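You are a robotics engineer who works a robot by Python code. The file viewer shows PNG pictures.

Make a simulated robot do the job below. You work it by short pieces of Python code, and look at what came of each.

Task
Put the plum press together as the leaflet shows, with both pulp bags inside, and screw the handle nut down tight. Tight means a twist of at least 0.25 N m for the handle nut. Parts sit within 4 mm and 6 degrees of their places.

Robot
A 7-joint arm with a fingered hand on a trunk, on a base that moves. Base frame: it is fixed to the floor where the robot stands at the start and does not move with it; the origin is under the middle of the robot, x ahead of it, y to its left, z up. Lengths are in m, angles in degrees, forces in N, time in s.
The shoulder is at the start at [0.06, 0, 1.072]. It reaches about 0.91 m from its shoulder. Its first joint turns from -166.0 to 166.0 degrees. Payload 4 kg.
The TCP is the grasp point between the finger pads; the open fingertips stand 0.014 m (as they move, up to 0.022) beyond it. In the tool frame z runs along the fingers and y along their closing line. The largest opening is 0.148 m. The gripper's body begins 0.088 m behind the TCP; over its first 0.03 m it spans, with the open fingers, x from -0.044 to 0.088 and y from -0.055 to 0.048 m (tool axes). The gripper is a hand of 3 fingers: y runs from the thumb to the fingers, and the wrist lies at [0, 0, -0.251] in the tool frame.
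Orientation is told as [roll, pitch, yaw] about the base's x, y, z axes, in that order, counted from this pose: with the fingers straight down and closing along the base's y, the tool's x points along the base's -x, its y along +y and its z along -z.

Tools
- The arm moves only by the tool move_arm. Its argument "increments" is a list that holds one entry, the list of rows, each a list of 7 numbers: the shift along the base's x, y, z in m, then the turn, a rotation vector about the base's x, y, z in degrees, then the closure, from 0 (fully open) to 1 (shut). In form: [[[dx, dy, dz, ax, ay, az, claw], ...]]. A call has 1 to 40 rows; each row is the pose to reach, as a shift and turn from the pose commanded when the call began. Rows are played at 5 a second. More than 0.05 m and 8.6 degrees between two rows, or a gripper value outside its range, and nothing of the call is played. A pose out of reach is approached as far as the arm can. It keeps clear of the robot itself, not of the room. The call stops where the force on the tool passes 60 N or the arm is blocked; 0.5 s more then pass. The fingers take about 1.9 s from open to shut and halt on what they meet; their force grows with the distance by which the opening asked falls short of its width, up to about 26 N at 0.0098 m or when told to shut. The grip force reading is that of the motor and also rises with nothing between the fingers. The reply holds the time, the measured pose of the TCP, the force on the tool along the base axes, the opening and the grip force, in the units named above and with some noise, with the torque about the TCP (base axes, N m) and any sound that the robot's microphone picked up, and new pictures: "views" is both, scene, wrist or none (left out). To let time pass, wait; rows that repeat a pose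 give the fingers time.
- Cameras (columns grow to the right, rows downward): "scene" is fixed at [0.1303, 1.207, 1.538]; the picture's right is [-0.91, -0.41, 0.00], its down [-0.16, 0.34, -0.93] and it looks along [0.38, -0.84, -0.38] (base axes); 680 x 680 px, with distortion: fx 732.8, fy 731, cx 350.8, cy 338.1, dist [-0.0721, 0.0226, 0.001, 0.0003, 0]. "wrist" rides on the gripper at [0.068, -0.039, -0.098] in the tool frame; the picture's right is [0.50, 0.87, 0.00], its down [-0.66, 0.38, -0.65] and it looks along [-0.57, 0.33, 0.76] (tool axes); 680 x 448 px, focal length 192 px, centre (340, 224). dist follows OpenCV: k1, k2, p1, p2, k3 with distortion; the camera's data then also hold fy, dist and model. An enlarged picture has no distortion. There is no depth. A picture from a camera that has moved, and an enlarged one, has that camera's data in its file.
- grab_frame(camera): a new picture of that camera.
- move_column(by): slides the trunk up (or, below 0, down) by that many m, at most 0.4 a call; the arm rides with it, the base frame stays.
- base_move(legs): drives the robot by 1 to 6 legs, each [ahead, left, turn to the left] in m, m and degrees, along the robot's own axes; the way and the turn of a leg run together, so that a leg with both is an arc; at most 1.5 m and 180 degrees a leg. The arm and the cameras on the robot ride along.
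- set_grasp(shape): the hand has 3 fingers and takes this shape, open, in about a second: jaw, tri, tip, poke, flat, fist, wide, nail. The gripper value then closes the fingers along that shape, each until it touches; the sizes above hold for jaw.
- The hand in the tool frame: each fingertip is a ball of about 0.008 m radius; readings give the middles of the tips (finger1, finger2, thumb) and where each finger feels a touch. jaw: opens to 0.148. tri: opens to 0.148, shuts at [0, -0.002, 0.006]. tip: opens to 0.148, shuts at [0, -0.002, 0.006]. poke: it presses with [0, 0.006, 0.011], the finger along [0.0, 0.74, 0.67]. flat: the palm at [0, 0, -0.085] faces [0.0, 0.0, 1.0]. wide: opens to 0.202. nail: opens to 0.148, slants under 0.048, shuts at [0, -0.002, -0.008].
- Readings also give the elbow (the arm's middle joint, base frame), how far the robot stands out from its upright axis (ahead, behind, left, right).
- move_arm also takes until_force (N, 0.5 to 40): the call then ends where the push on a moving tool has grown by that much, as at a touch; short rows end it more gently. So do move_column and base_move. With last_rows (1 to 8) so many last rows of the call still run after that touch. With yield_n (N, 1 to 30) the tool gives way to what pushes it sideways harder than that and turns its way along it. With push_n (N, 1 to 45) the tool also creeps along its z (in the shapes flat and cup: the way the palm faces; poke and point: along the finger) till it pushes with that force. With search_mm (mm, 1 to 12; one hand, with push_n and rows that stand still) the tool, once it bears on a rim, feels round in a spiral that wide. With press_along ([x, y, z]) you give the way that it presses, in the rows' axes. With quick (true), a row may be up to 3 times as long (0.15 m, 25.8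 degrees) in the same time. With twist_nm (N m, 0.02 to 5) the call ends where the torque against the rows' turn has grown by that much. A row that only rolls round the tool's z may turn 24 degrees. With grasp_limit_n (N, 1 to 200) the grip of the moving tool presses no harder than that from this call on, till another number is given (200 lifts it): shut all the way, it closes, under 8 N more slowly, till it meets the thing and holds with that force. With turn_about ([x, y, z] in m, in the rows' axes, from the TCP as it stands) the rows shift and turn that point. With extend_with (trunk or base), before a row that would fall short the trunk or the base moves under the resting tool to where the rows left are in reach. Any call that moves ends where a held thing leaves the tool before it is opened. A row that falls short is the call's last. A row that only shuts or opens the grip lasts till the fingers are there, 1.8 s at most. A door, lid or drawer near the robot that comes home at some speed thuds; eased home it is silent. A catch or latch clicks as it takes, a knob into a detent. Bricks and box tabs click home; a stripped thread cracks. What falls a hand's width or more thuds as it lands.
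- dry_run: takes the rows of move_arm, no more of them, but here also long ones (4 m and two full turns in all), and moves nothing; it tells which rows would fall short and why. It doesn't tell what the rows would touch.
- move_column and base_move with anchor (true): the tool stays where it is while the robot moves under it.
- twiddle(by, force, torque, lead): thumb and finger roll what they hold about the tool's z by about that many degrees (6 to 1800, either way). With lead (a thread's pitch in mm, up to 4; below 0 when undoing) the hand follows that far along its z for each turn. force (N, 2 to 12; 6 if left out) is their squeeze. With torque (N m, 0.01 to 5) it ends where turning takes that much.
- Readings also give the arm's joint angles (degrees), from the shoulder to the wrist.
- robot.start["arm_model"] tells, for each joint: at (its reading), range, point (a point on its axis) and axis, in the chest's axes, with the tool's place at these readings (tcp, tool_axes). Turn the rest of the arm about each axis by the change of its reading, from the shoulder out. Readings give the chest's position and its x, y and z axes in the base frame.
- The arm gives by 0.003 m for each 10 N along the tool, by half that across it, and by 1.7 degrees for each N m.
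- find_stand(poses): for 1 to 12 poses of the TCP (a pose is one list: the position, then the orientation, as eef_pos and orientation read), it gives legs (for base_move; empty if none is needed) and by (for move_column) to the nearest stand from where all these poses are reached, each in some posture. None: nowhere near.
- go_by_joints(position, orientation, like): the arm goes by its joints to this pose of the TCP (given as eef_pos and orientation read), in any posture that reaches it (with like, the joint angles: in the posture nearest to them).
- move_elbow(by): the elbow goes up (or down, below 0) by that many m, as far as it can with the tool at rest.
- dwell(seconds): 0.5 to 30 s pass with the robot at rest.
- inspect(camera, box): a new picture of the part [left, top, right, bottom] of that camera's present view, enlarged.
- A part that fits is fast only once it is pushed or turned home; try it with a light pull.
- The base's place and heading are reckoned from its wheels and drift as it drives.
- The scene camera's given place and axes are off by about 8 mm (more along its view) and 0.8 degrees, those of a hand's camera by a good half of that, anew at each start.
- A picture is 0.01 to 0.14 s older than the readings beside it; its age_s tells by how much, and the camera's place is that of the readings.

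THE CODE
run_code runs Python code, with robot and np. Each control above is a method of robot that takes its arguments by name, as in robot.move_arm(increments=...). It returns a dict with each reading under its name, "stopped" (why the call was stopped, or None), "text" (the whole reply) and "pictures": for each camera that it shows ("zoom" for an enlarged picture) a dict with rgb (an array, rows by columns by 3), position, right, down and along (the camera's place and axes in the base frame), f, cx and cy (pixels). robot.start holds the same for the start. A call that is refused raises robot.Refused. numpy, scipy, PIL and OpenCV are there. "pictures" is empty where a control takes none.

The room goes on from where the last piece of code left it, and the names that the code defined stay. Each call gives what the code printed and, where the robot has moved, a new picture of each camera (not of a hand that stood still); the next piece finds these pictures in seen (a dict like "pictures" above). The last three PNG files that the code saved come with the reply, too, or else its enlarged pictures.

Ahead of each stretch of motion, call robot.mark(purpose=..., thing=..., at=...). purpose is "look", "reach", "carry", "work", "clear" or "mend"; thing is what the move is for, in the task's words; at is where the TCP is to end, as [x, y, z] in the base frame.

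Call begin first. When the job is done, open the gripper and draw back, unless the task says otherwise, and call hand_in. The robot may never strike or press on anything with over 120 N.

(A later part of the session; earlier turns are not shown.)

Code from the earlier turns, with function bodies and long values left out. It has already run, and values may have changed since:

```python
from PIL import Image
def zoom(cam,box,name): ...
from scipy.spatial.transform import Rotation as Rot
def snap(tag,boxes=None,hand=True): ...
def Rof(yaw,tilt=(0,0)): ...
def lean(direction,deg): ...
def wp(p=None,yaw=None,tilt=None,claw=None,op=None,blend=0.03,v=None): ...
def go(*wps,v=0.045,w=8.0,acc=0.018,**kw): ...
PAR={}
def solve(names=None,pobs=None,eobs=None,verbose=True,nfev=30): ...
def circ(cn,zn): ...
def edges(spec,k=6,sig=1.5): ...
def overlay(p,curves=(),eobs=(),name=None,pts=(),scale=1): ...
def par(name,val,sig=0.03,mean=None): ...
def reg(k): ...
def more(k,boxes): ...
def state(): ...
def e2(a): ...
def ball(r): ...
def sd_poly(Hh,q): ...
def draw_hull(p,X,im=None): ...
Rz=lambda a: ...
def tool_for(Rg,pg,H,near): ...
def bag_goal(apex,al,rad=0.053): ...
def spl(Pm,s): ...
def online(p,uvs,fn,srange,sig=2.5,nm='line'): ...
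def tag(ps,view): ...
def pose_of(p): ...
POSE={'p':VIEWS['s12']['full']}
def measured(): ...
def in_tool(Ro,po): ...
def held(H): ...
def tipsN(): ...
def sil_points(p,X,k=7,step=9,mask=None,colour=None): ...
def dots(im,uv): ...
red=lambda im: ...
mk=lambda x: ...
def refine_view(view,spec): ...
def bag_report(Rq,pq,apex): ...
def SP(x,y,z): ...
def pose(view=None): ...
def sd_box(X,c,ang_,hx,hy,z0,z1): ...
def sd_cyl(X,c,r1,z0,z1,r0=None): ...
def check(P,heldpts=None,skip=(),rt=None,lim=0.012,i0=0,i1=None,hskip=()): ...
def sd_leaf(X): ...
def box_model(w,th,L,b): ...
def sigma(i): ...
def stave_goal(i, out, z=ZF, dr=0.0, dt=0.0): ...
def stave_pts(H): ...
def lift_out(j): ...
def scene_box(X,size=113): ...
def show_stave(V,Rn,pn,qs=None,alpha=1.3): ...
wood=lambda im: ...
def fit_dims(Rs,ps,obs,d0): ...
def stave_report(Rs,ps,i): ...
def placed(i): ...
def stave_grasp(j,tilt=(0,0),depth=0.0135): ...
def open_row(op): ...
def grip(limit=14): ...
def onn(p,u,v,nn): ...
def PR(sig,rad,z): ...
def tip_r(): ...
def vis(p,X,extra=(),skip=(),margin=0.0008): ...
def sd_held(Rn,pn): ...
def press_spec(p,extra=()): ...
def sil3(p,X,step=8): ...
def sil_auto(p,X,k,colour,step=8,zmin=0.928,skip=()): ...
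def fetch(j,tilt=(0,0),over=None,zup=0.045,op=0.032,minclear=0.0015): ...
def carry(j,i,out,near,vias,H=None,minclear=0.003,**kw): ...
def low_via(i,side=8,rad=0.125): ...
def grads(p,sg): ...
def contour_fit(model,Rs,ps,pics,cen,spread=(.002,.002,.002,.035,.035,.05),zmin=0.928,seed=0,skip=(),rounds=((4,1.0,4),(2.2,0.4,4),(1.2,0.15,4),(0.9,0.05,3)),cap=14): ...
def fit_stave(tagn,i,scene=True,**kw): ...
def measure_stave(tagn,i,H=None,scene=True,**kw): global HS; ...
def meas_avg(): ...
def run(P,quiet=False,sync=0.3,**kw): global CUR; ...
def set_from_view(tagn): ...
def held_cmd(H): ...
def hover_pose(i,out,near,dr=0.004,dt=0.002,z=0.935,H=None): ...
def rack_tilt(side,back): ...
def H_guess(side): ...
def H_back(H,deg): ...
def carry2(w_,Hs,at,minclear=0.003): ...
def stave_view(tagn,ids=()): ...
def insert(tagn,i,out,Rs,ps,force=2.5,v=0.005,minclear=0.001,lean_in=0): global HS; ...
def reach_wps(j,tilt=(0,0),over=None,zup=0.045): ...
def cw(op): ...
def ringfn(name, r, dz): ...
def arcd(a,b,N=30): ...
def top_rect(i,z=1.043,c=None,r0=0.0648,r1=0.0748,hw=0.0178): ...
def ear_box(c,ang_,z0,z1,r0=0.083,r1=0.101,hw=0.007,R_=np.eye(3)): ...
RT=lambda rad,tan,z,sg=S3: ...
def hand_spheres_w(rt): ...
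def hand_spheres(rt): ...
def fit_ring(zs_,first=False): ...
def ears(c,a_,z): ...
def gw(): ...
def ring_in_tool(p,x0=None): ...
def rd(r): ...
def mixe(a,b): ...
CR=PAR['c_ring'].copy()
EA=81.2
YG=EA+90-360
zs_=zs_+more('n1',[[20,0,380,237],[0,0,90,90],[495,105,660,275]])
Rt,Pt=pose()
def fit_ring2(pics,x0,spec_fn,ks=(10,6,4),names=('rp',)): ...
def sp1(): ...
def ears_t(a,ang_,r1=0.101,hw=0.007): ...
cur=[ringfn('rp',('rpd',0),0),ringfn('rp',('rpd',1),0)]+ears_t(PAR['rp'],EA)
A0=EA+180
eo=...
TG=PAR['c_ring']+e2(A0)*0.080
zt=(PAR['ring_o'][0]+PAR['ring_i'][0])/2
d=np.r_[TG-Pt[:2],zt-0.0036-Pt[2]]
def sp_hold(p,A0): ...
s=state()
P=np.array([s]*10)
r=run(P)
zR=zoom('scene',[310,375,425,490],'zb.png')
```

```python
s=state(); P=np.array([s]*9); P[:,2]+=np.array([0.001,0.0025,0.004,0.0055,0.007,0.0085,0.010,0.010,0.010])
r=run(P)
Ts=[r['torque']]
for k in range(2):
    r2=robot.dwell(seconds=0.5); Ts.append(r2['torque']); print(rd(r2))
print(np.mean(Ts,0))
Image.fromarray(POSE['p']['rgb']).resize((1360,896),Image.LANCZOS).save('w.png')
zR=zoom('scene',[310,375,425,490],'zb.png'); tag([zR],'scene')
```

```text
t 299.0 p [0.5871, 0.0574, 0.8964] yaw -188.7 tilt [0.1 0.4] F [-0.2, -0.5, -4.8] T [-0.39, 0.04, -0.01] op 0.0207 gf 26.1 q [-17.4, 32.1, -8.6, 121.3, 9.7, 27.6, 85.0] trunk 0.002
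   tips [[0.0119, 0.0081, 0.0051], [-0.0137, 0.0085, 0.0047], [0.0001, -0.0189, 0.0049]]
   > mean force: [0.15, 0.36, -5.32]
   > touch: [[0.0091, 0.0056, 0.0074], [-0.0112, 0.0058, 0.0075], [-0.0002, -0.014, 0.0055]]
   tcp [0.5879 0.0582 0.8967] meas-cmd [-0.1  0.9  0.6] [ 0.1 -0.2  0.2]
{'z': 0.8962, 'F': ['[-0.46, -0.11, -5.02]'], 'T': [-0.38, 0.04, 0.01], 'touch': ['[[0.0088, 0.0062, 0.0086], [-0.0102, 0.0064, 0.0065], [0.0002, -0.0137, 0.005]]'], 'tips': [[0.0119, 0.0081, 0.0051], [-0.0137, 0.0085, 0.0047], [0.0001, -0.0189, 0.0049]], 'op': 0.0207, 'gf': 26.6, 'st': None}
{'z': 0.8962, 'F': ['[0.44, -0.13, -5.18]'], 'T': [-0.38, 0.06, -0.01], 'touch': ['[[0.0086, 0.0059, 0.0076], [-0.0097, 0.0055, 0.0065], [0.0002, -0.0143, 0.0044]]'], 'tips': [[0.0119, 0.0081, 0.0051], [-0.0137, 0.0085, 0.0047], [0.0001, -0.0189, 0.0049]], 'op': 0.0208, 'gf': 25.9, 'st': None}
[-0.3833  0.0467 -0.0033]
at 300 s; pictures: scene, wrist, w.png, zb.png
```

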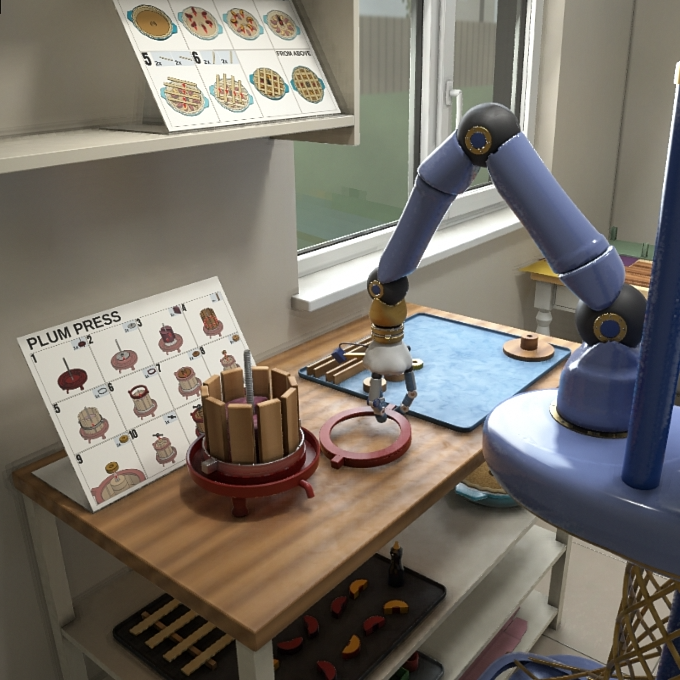

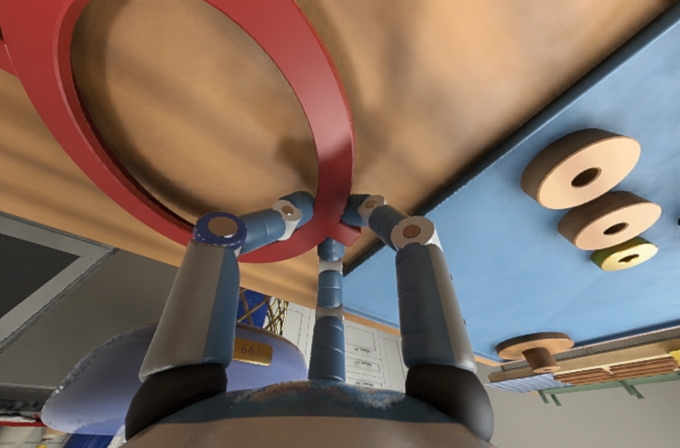

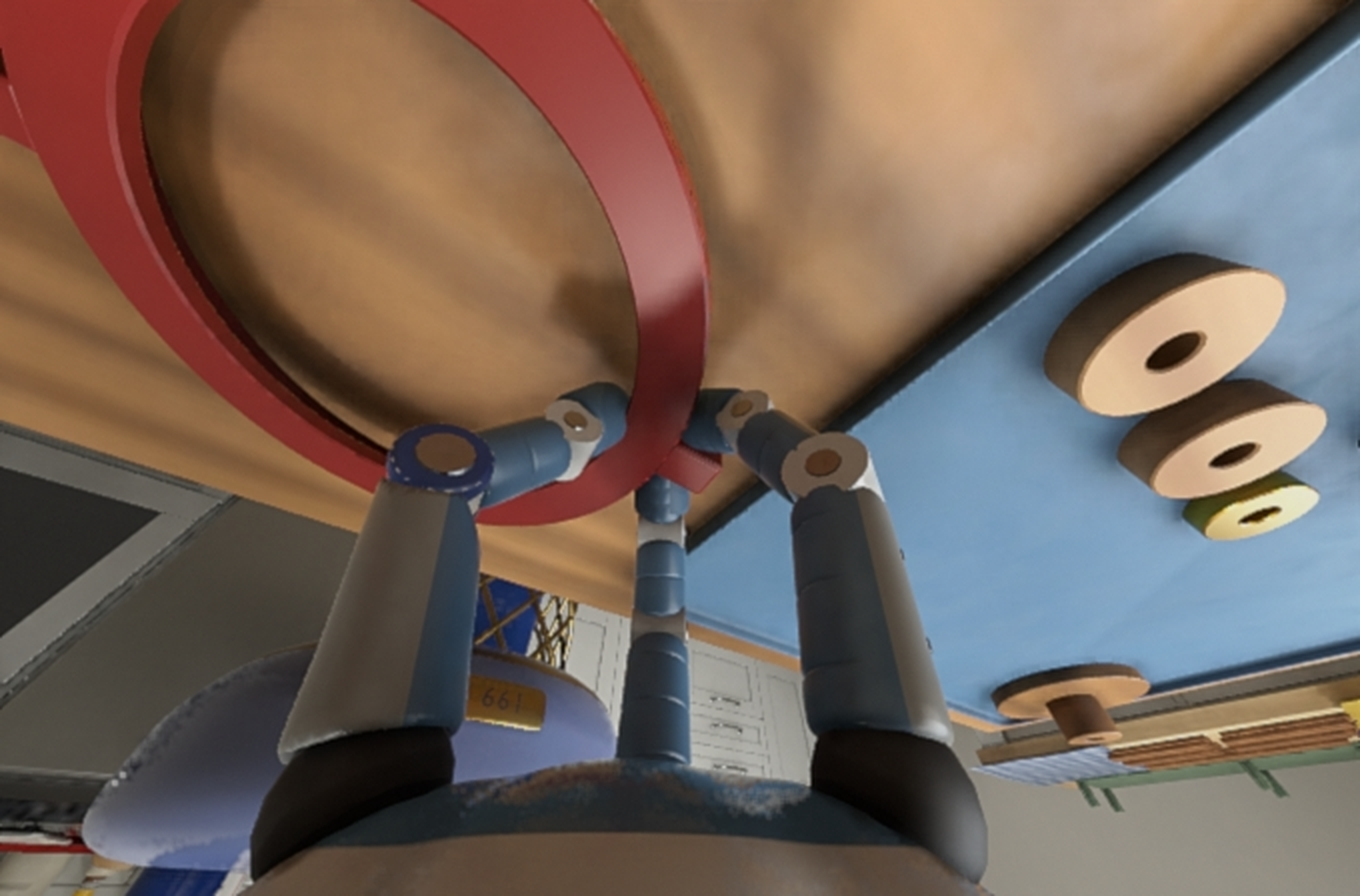

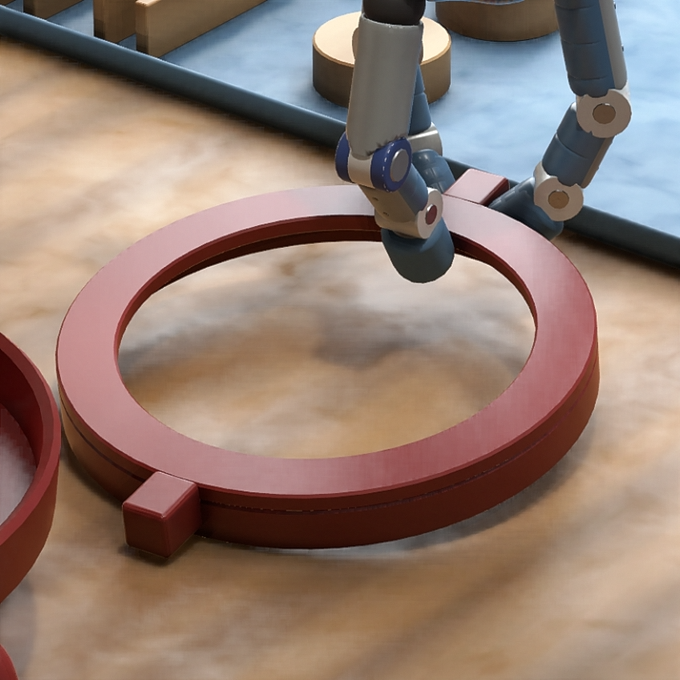

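```python
def pivot_rows(tl,piv_tool,n,dz=0.0,hold=2,yaw=None):
    s=state(); pv=s[:3]+Rof(s[3],s[4:6])@piv_tool; P=[]
    for u in list((1-np.cos(np.linspace(0,np.pi,n+1)[1:]))/2)+[1]*hold:
        q=s.copy(); q[4:6]=s[4:6]+(np.array(tl)-s[4:6])*u
        if yaw is not None: q[3]=s[3]+(yaw-s[3])*u
        q[:3]=pv+np.array([0,0,dz*u])-Rof(q[3],q[4:6])@piv_tool; P.append(q)
    return np.array(P)
print(lean(81.2,10), Rof(YG,lean(81.2,10))@np.array([0,-0.019,0.005]))
P=pivot_rows(lean(EA,12),np.array([0,0.006,0.007]),7)
r=run(P)
Image.fromarray(POSE['p']['rgb']).resize((1360,896),Image.LANCZOS).save('w.png')
zR=zoom('scene',[310,375,425,490],'zb.png'); tag([zR],'scene')
zW=zoom('wrist',[260,160,400,260],'za.png')
```

```text
[-9.8823  1.5299] [ 0.0027  0.0176 -0.0082]
t 302.0 p [0.587, 0.0586, 0.8952] yaw -188.9 tilt [-11.3   2.1] F [0.7, -0.2, -3.5] T [-0.16, -0.02, -0.03] op 0.0215 gf 25.7 q [-34.7, 35.1, -20.4, 119.7, 0.7, 29.6, 100.6] trunk 0.002
   tips [[0.0122, 0.0067, 0.0038], [-0.0138, 0.0077, 0.0053], [0.0, -0.017, 0.0042]]
   > mean force: [0.37, 0.08, -3.45]
   > touch: [[0.0092, 0.0045, 0.0045], [-0.0104, 0.0048, 0.0055], [-0.0003, -0.0134, -0.0007]]
   tcp [0.5875 0.0587 0.8963] meas-cmd [-0.8  0.2  1.6] [0.  0.5 0.3]
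at 302 s; pictures: scene, wrist, w.png, zb.png, za.png
```

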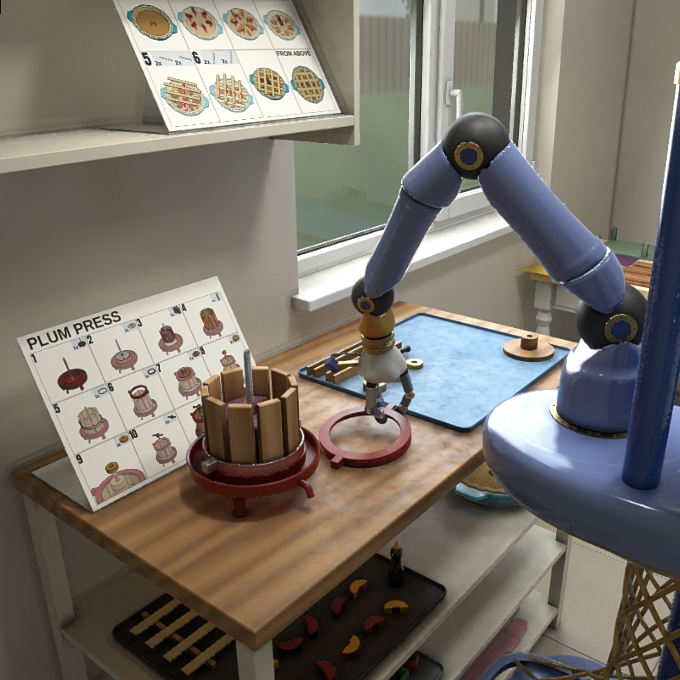

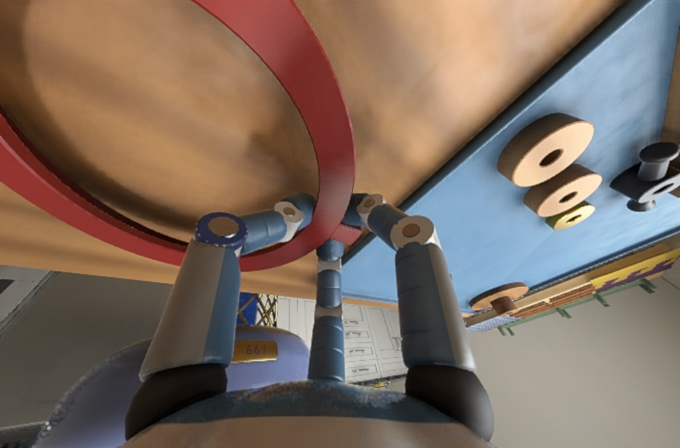

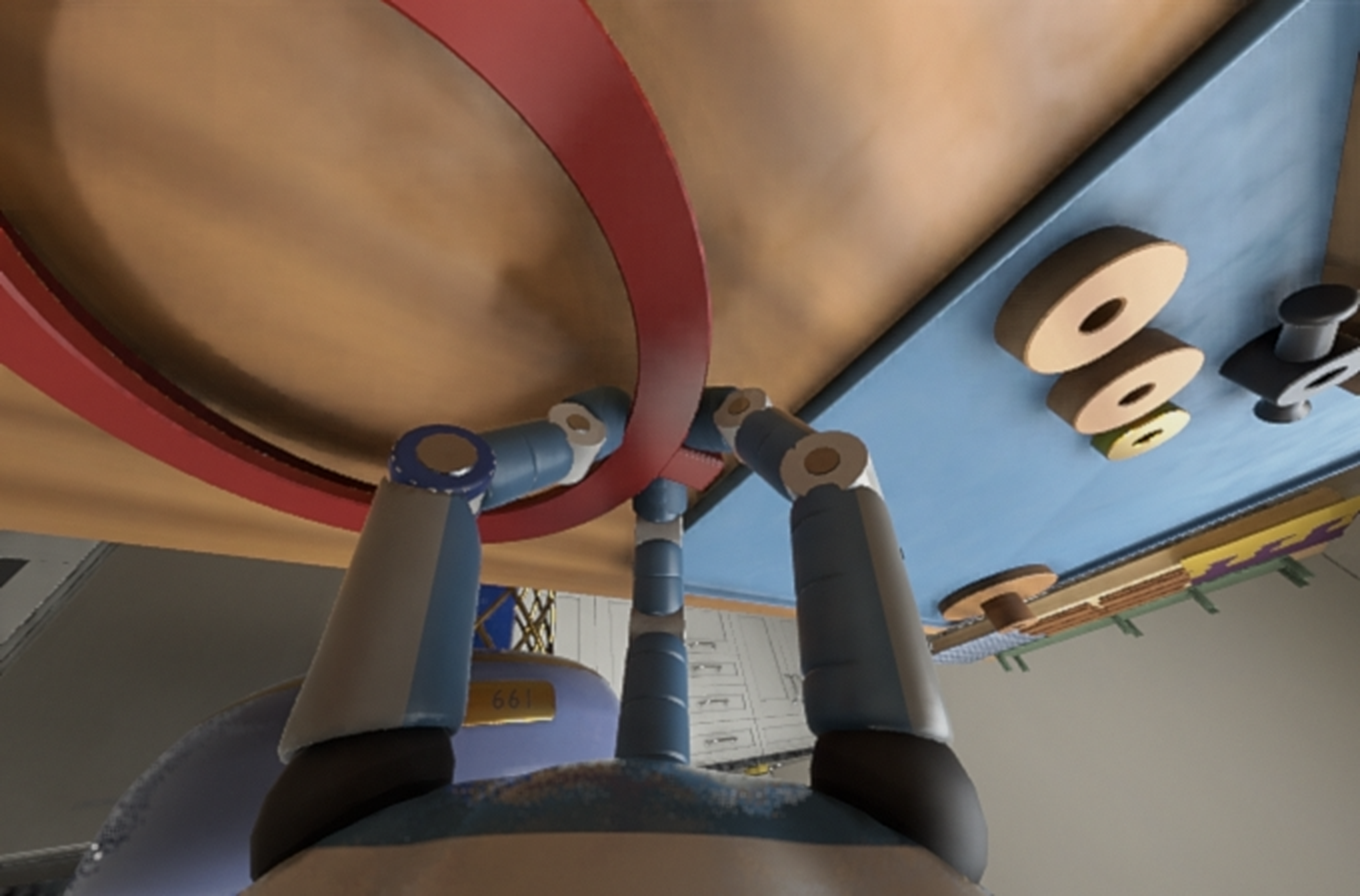

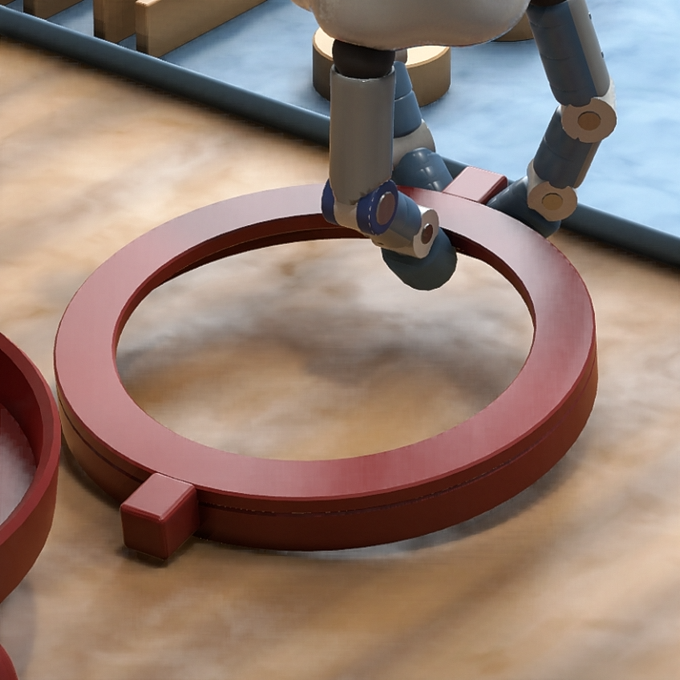

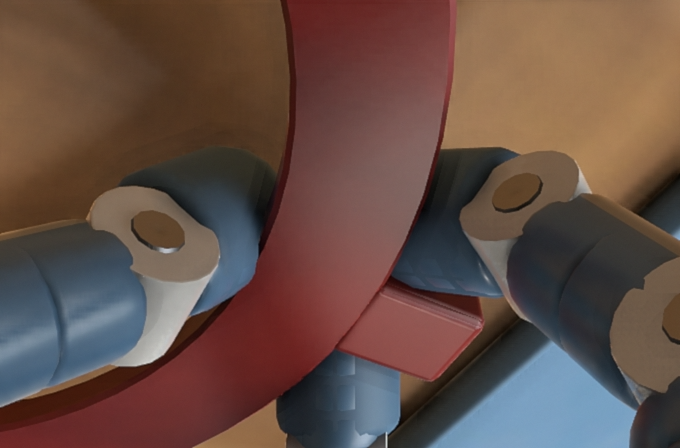

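```python
P=pivot_rows(lean(EA,4),np.array([0,0.006,0.007]),6)
r=run(P)
Ts=[r['torque']]
r2=robot.dwell(seconds=0.5); Ts.append(r2['torque']); print(rd(r2))
Image.fromarray(POSE['p']['rgb']).resize((1360,896),Image.LANCZOS).save('w.png')
zR=zoom('scene',[310,375,425,490],'zb.png'); tag([zR],'scene')
V=snap('n2',[[0,0,380,270]]); zs_=reg('n2'); par('v_n2',np.zeros(6),1e-5)
```

```text
t 304.8 p [0.587, 0.0583, 0.8948] yaw -188.7 tilt [-4.   0.6] F [-0.4, -0.2, -5.2] T [-0.36, 0.14, 0.0] op 0.0207 gf 25.7 q [-23.7, 32.8, -12.9, 121.1, 6.6, 27.5, 90.5] trunk 0.002
   tips [[0.0118, 0.0073, 0.0041], [-0.0138, 0.0077, 0.0053], [-0.0006, -0.0166, 0.0049]]
   > mean force: [-0.06, 0.1, -5.1]
   > touch: [[0.0093, 0.0054, 0.0068], [-0.0096, 0.0055, 0.0059], [0.0012, -0.0153, 0.0024]]
   tcp [0.5876 0.0584 0.8955] meas-cmd [-0.5  0.6 -0.2] [-0.1  0.1  0.2]
{'z': 0.8948, 'F': ['[-0.24, -0.16, -4.87]'], 'T': [-0.34, 0.07, 0.03], 'touch': ['[[0.009, 0.005, 0.0068], [-0.0099, 0.0063, 0.0052], [0.0005, -0.0154, 0.0024]]'], 'tips': [[0.0118, 0.0073, 0.0041], [-0.0138, 0.0077, 0.0053], [-0.0006, -0.0166, 0.0049]], 'op': 0.0204, 'gf': 26.0, 'st': None}
at 305 s; pictures: scene, wrist, w.png, zb.png
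```

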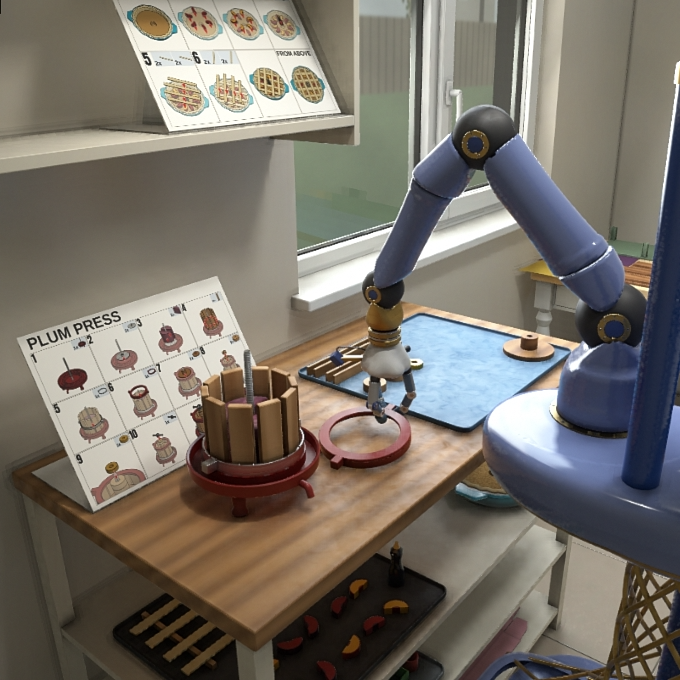

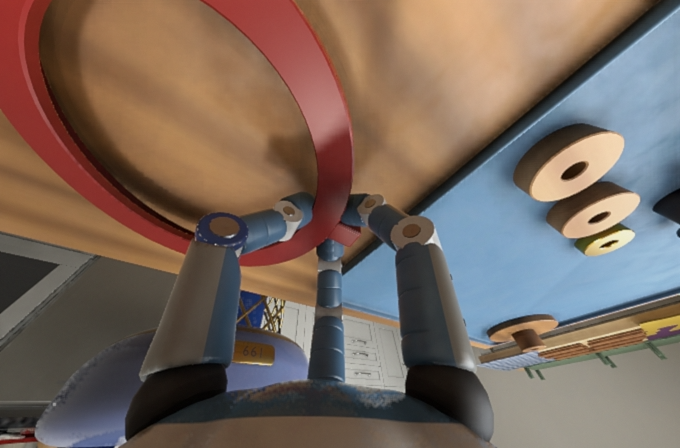

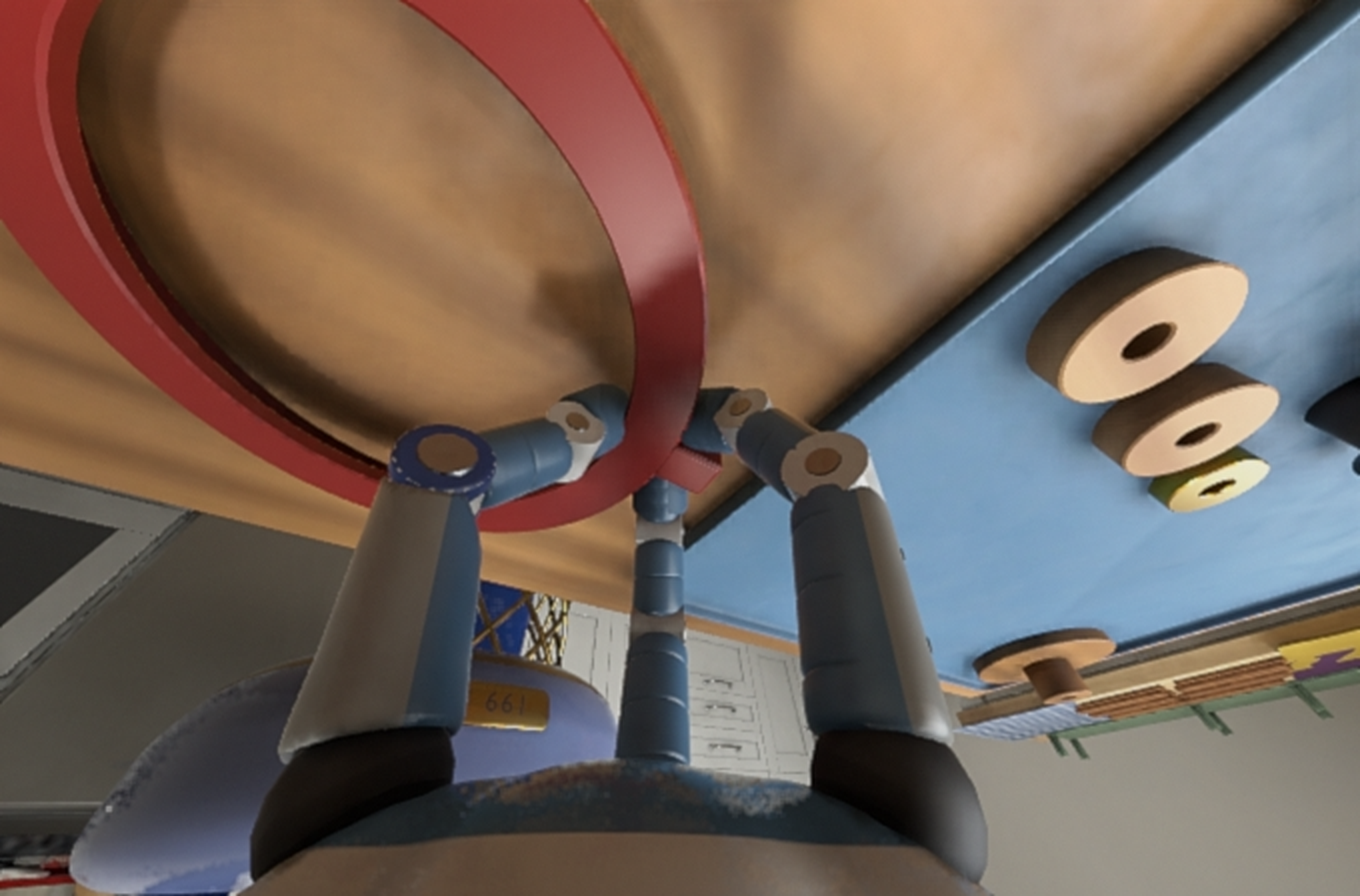

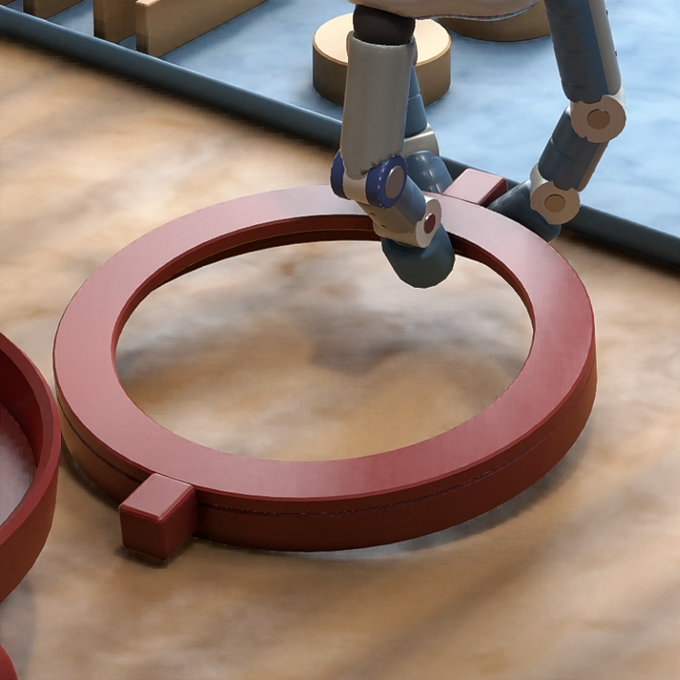

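```python
P=pivot_rows(lean(EA,22),np.array([0,0.006,0.007]),8)
check(P,lim=0.02,skip=('ring',))
r=run(P)
Image.fromarray(POSE['p']['rgb']).resize((1360,896),Image.LANCZOS).save('w.png')
zR=zoom('scene',[310,375,425,490],'zb.png'); tag([zR],'scene')
zW=zoom('wrist',[260,160,400,260],'za.png')
```

```text
10 rows; reach 0.4056 at 10.0; near: {'tray': (np.float64(10.0), 8.0, 'h16')}
t 307.8 p [0.589, 0.0603, 0.894] yaw -189.0 tilt [-21.2   3.3] F [0.2, 0.3, -2.2] T [-0.03, 0.01, -0.02] op 0.0208 gf 26.1 q [-47.4, 40.1, -28.6, 117.7, -4.5, 32.5, 111.4] trunk 0.002
   tips [[0.0123, 0.005, 0.004], [-0.0131, 0.0074, 0.0047], [-0.0004, -0.0132, 0.0033]]
   > mean force: [-0.07, -0.04, -3.26]
   > touch: [[0.0073, 0.0053, 0.0041], [-0.009, 0.0062, 0.0046], [0.0016, -0.0131, -0.0045]]
   tcp [0.5885 0.0608 0.8943] meas-cmd [0.2 1.4 1. ] [-0.2  0.7 -0.2]
at 308 s; pictures: scene, wrist, w.png, zb.png, za.png
```

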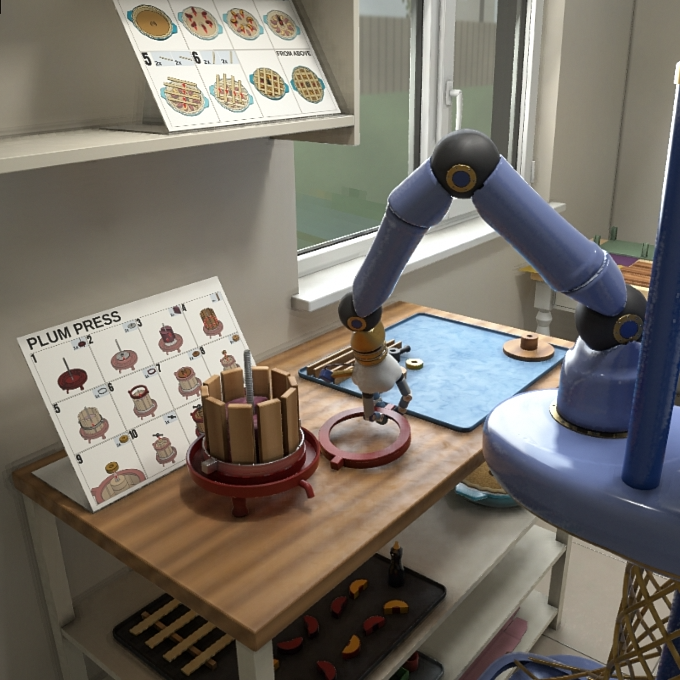

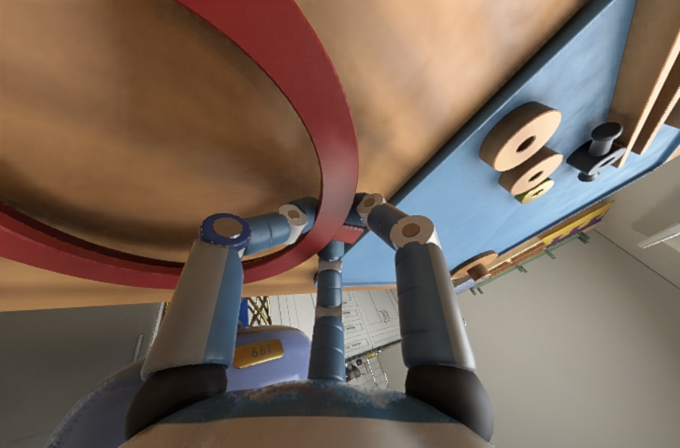

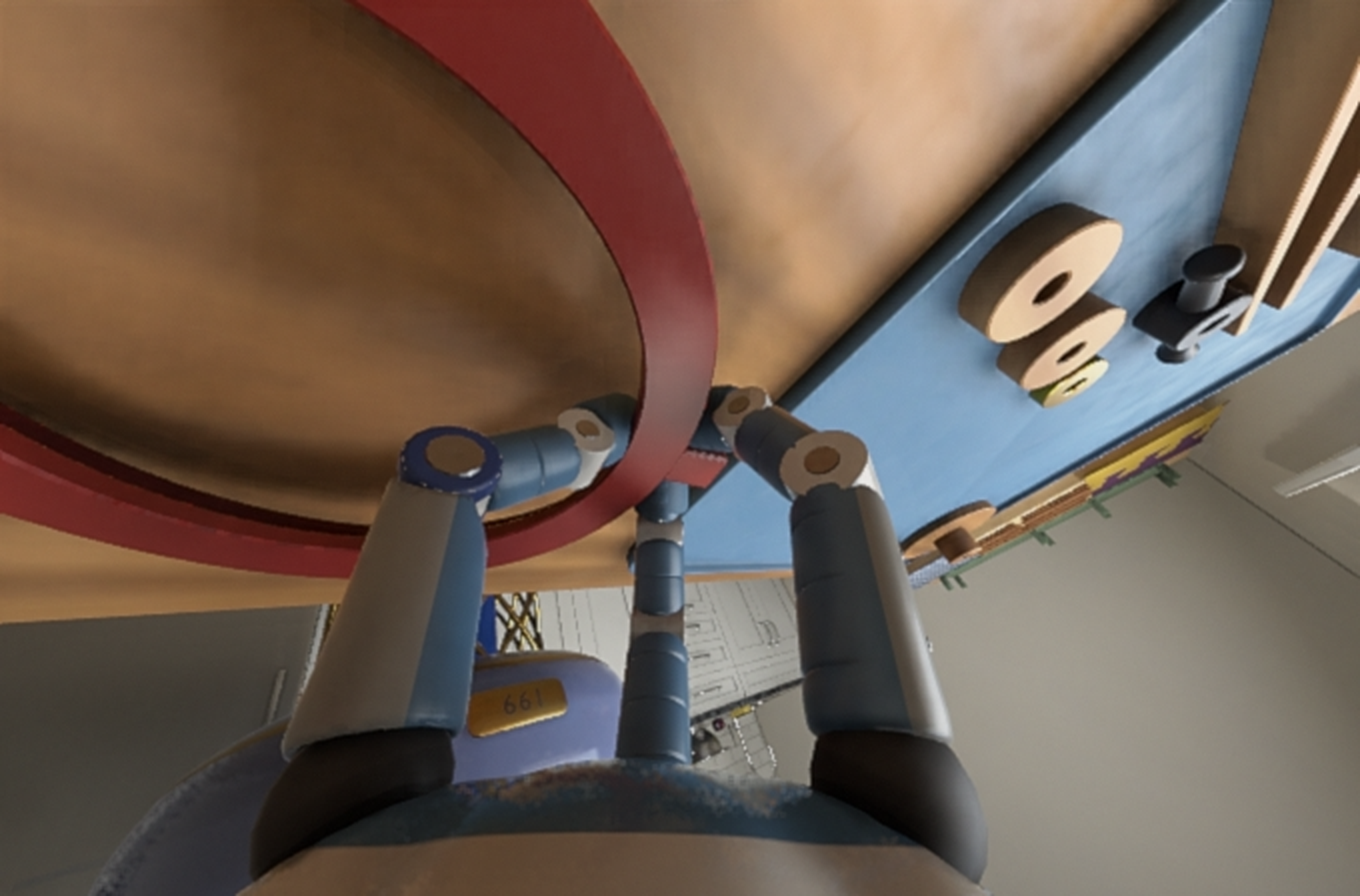

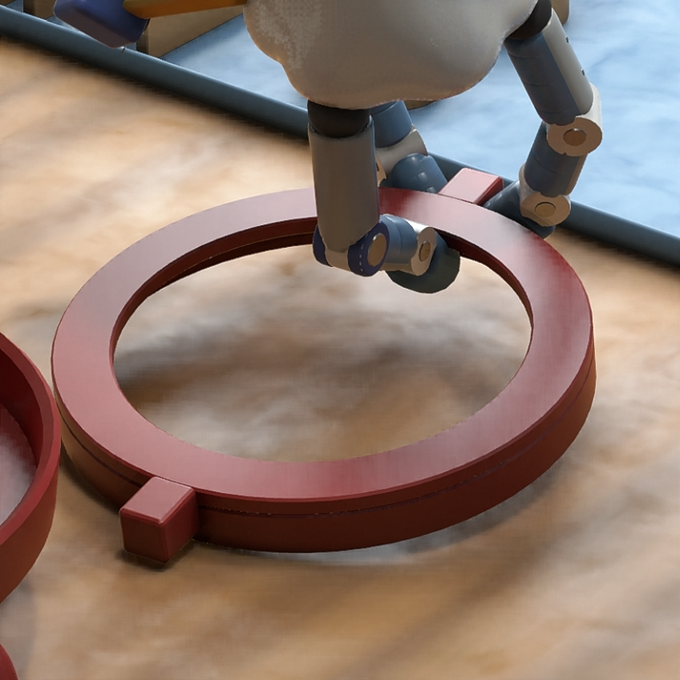

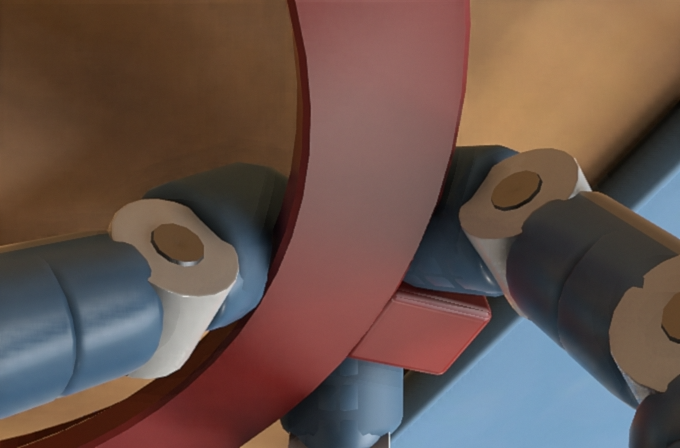

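```python
P=pivot_rows(lean(EA,10),np.array([0,0.006,0.007]),7)
r=run(P)
r2=robot.dwell(seconds=0.5); print(rd(r2))
Image.fromarray(POSE['p']['rgb']).resize((1360,896),Image.LANCZOS).save('w.png')
zR=zoom('scene',[310,375,425,490],'zb.png'); tag([zR],'scene')
```

```text
t 310.1 p [0.5901, 0.0591, 0.8947] yaw -189.1 tilt [-10.1   1.7] F [0.2, 0.1, -4.1] T [-0.3, 0.05, 0.04] op 0.0196 gf 25.8 q [-33.3, 34.8, -19.6, 120.0, 2.1, 28.8, 98.8] trunk 0.002
   tips [[0.0123, 0.005, 0.004], [-0.0131, 0.0074, 0.0047], [0.0005, -0.0153, 0.0047]]
   > mean force: [-0.27, -0.18, -5.09]
   > touch: [[0.0082, 0.0051, 0.0043], [-0.009, 0.0066, 0.004], [0.0017, -0.0141, -0.0008]]
   tcp [0.5894 0.0587 0.8952] meas-cmd [1.2 0.4 0.3] [-0.3 -0.2  0.2]
{'z': 0.8948, 'F': ['[-0.29, 0.43, -4.41]'], 'T': [-0.28, 0.07, 0.01], 'touch': ['[[0.0085, 0.0045, 0.0046], [-0.0092, 0.0075, 0.0044], [0.0001, -0.0139, -0.0012]]'], 'tips': [[0.0123, 0.005, 0.004], [-0.0131, 0.0074, 0.0047], [0.0005, -0.0153, 0.0047]], 'op': 0.0195, 'gf': 25.9, 'st': None}
at 311 s; pictures: scene, wrist, w.png, zb.png
```

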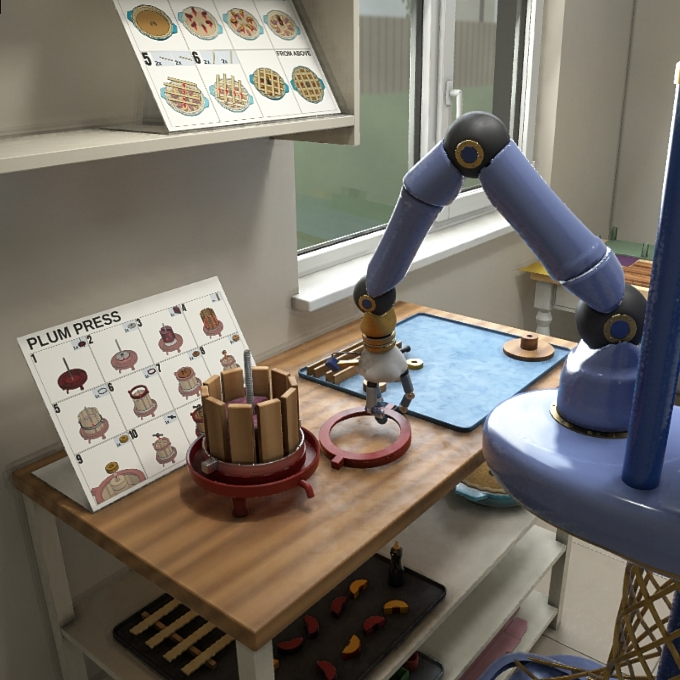

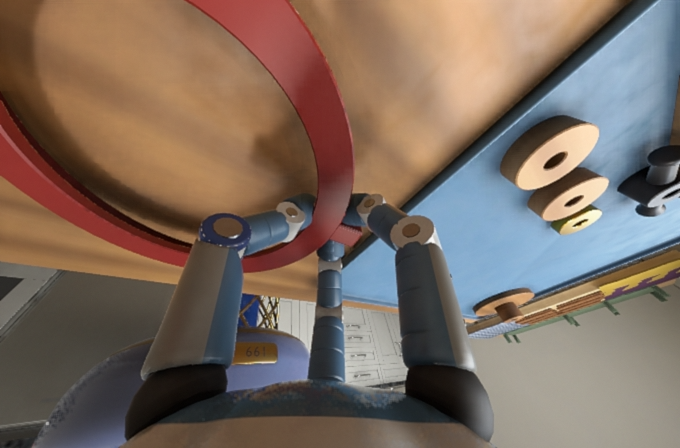

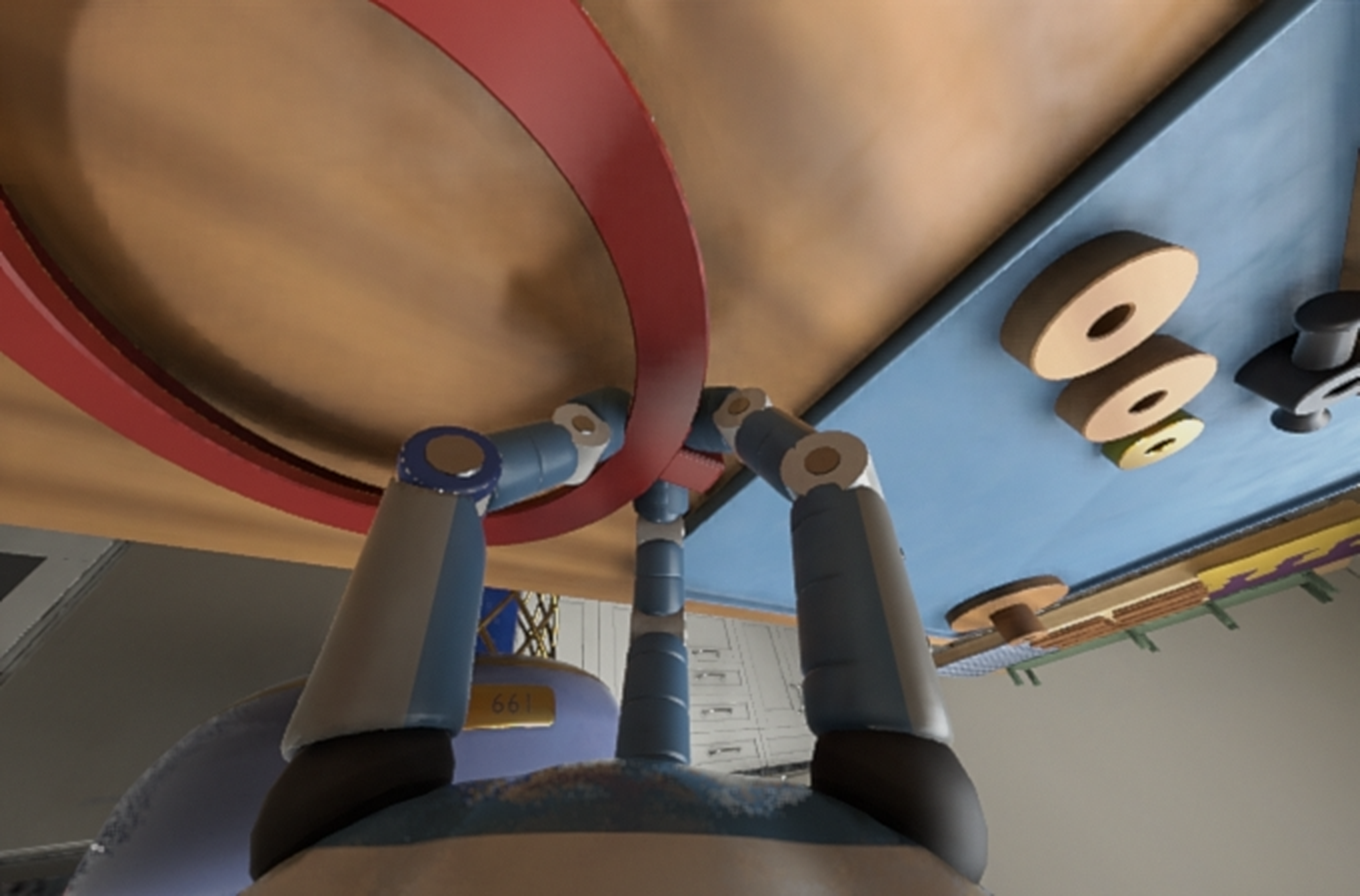

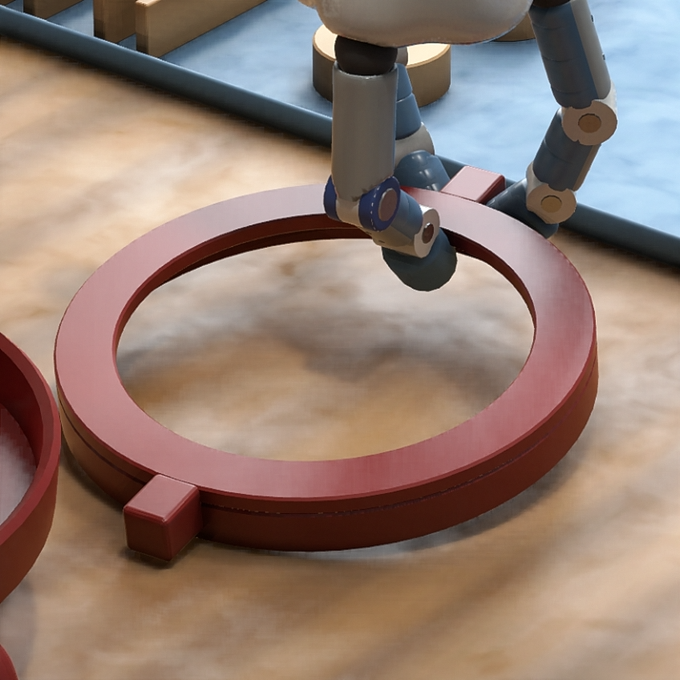

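```python
P=pivot_rows(lean(EA,0),np.array([0,0.006,0.007]),6)
r=run(P)
r2=robot.dwell(seconds=0.5); print(rd(r2))
Image.fromarray(POSE['p']['rgb']).resize((1360,896),Image.LANCZOS).save('w.png')
zR=zoom('scene',[310,375,425,490],'zb.png'); tag([zR],'scene')
```

```text
t 312.7 p [0.5879, 0.0575, 0.8959] yaw -188.8 tilt [0.  0.2] F [-0.3, 0.1, -5.3] T [-0.43, 0.05, 0.01] op 0.0201 gf 26.4 q [-17.7, 32.2, -8.9, 121.4, 10.4, 27.3, 84.6] trunk 0.002
   tips [[0.0111, 0.0082, 0.0034], [-0.0118, 0.0081, 0.0052], [0.0001, -0.0172, 0.0041]]
   > mean force: [0.19, -0.14, -5.25]
   > touch: [[0.0096, 0.0059, 0.0072], [-0.0093, 0.0075, 0.0066], [0.0007, -0.0138, 0.0015]]
   tcp [0.5878 0.0583 0.8963] meas-cmd [-0.2  1.   0.2] [-0.2  0.   0.2]
{'z': 0.8959, 'F': ['[-0.12, 0.1, -5.85]'], 'T': [-0.39, 0.04, 0.0], 'touch': ['[[0.009, 0.0065, 0.0065], [-0.0093, 0.0072, 0.005], [0.0012, -0.0139, 0.0008]]'], 'tips': [[0.0111, 0.0082, 0.0034], [-0.0118, 0.0081, 0.0052], [0.0001, -0.0172, 0.0041]], 'op': 0.0202, 'gf': 26.4, 'st': None}
at 313 s; pictures: scene, wrist, w.png, zb.png
```

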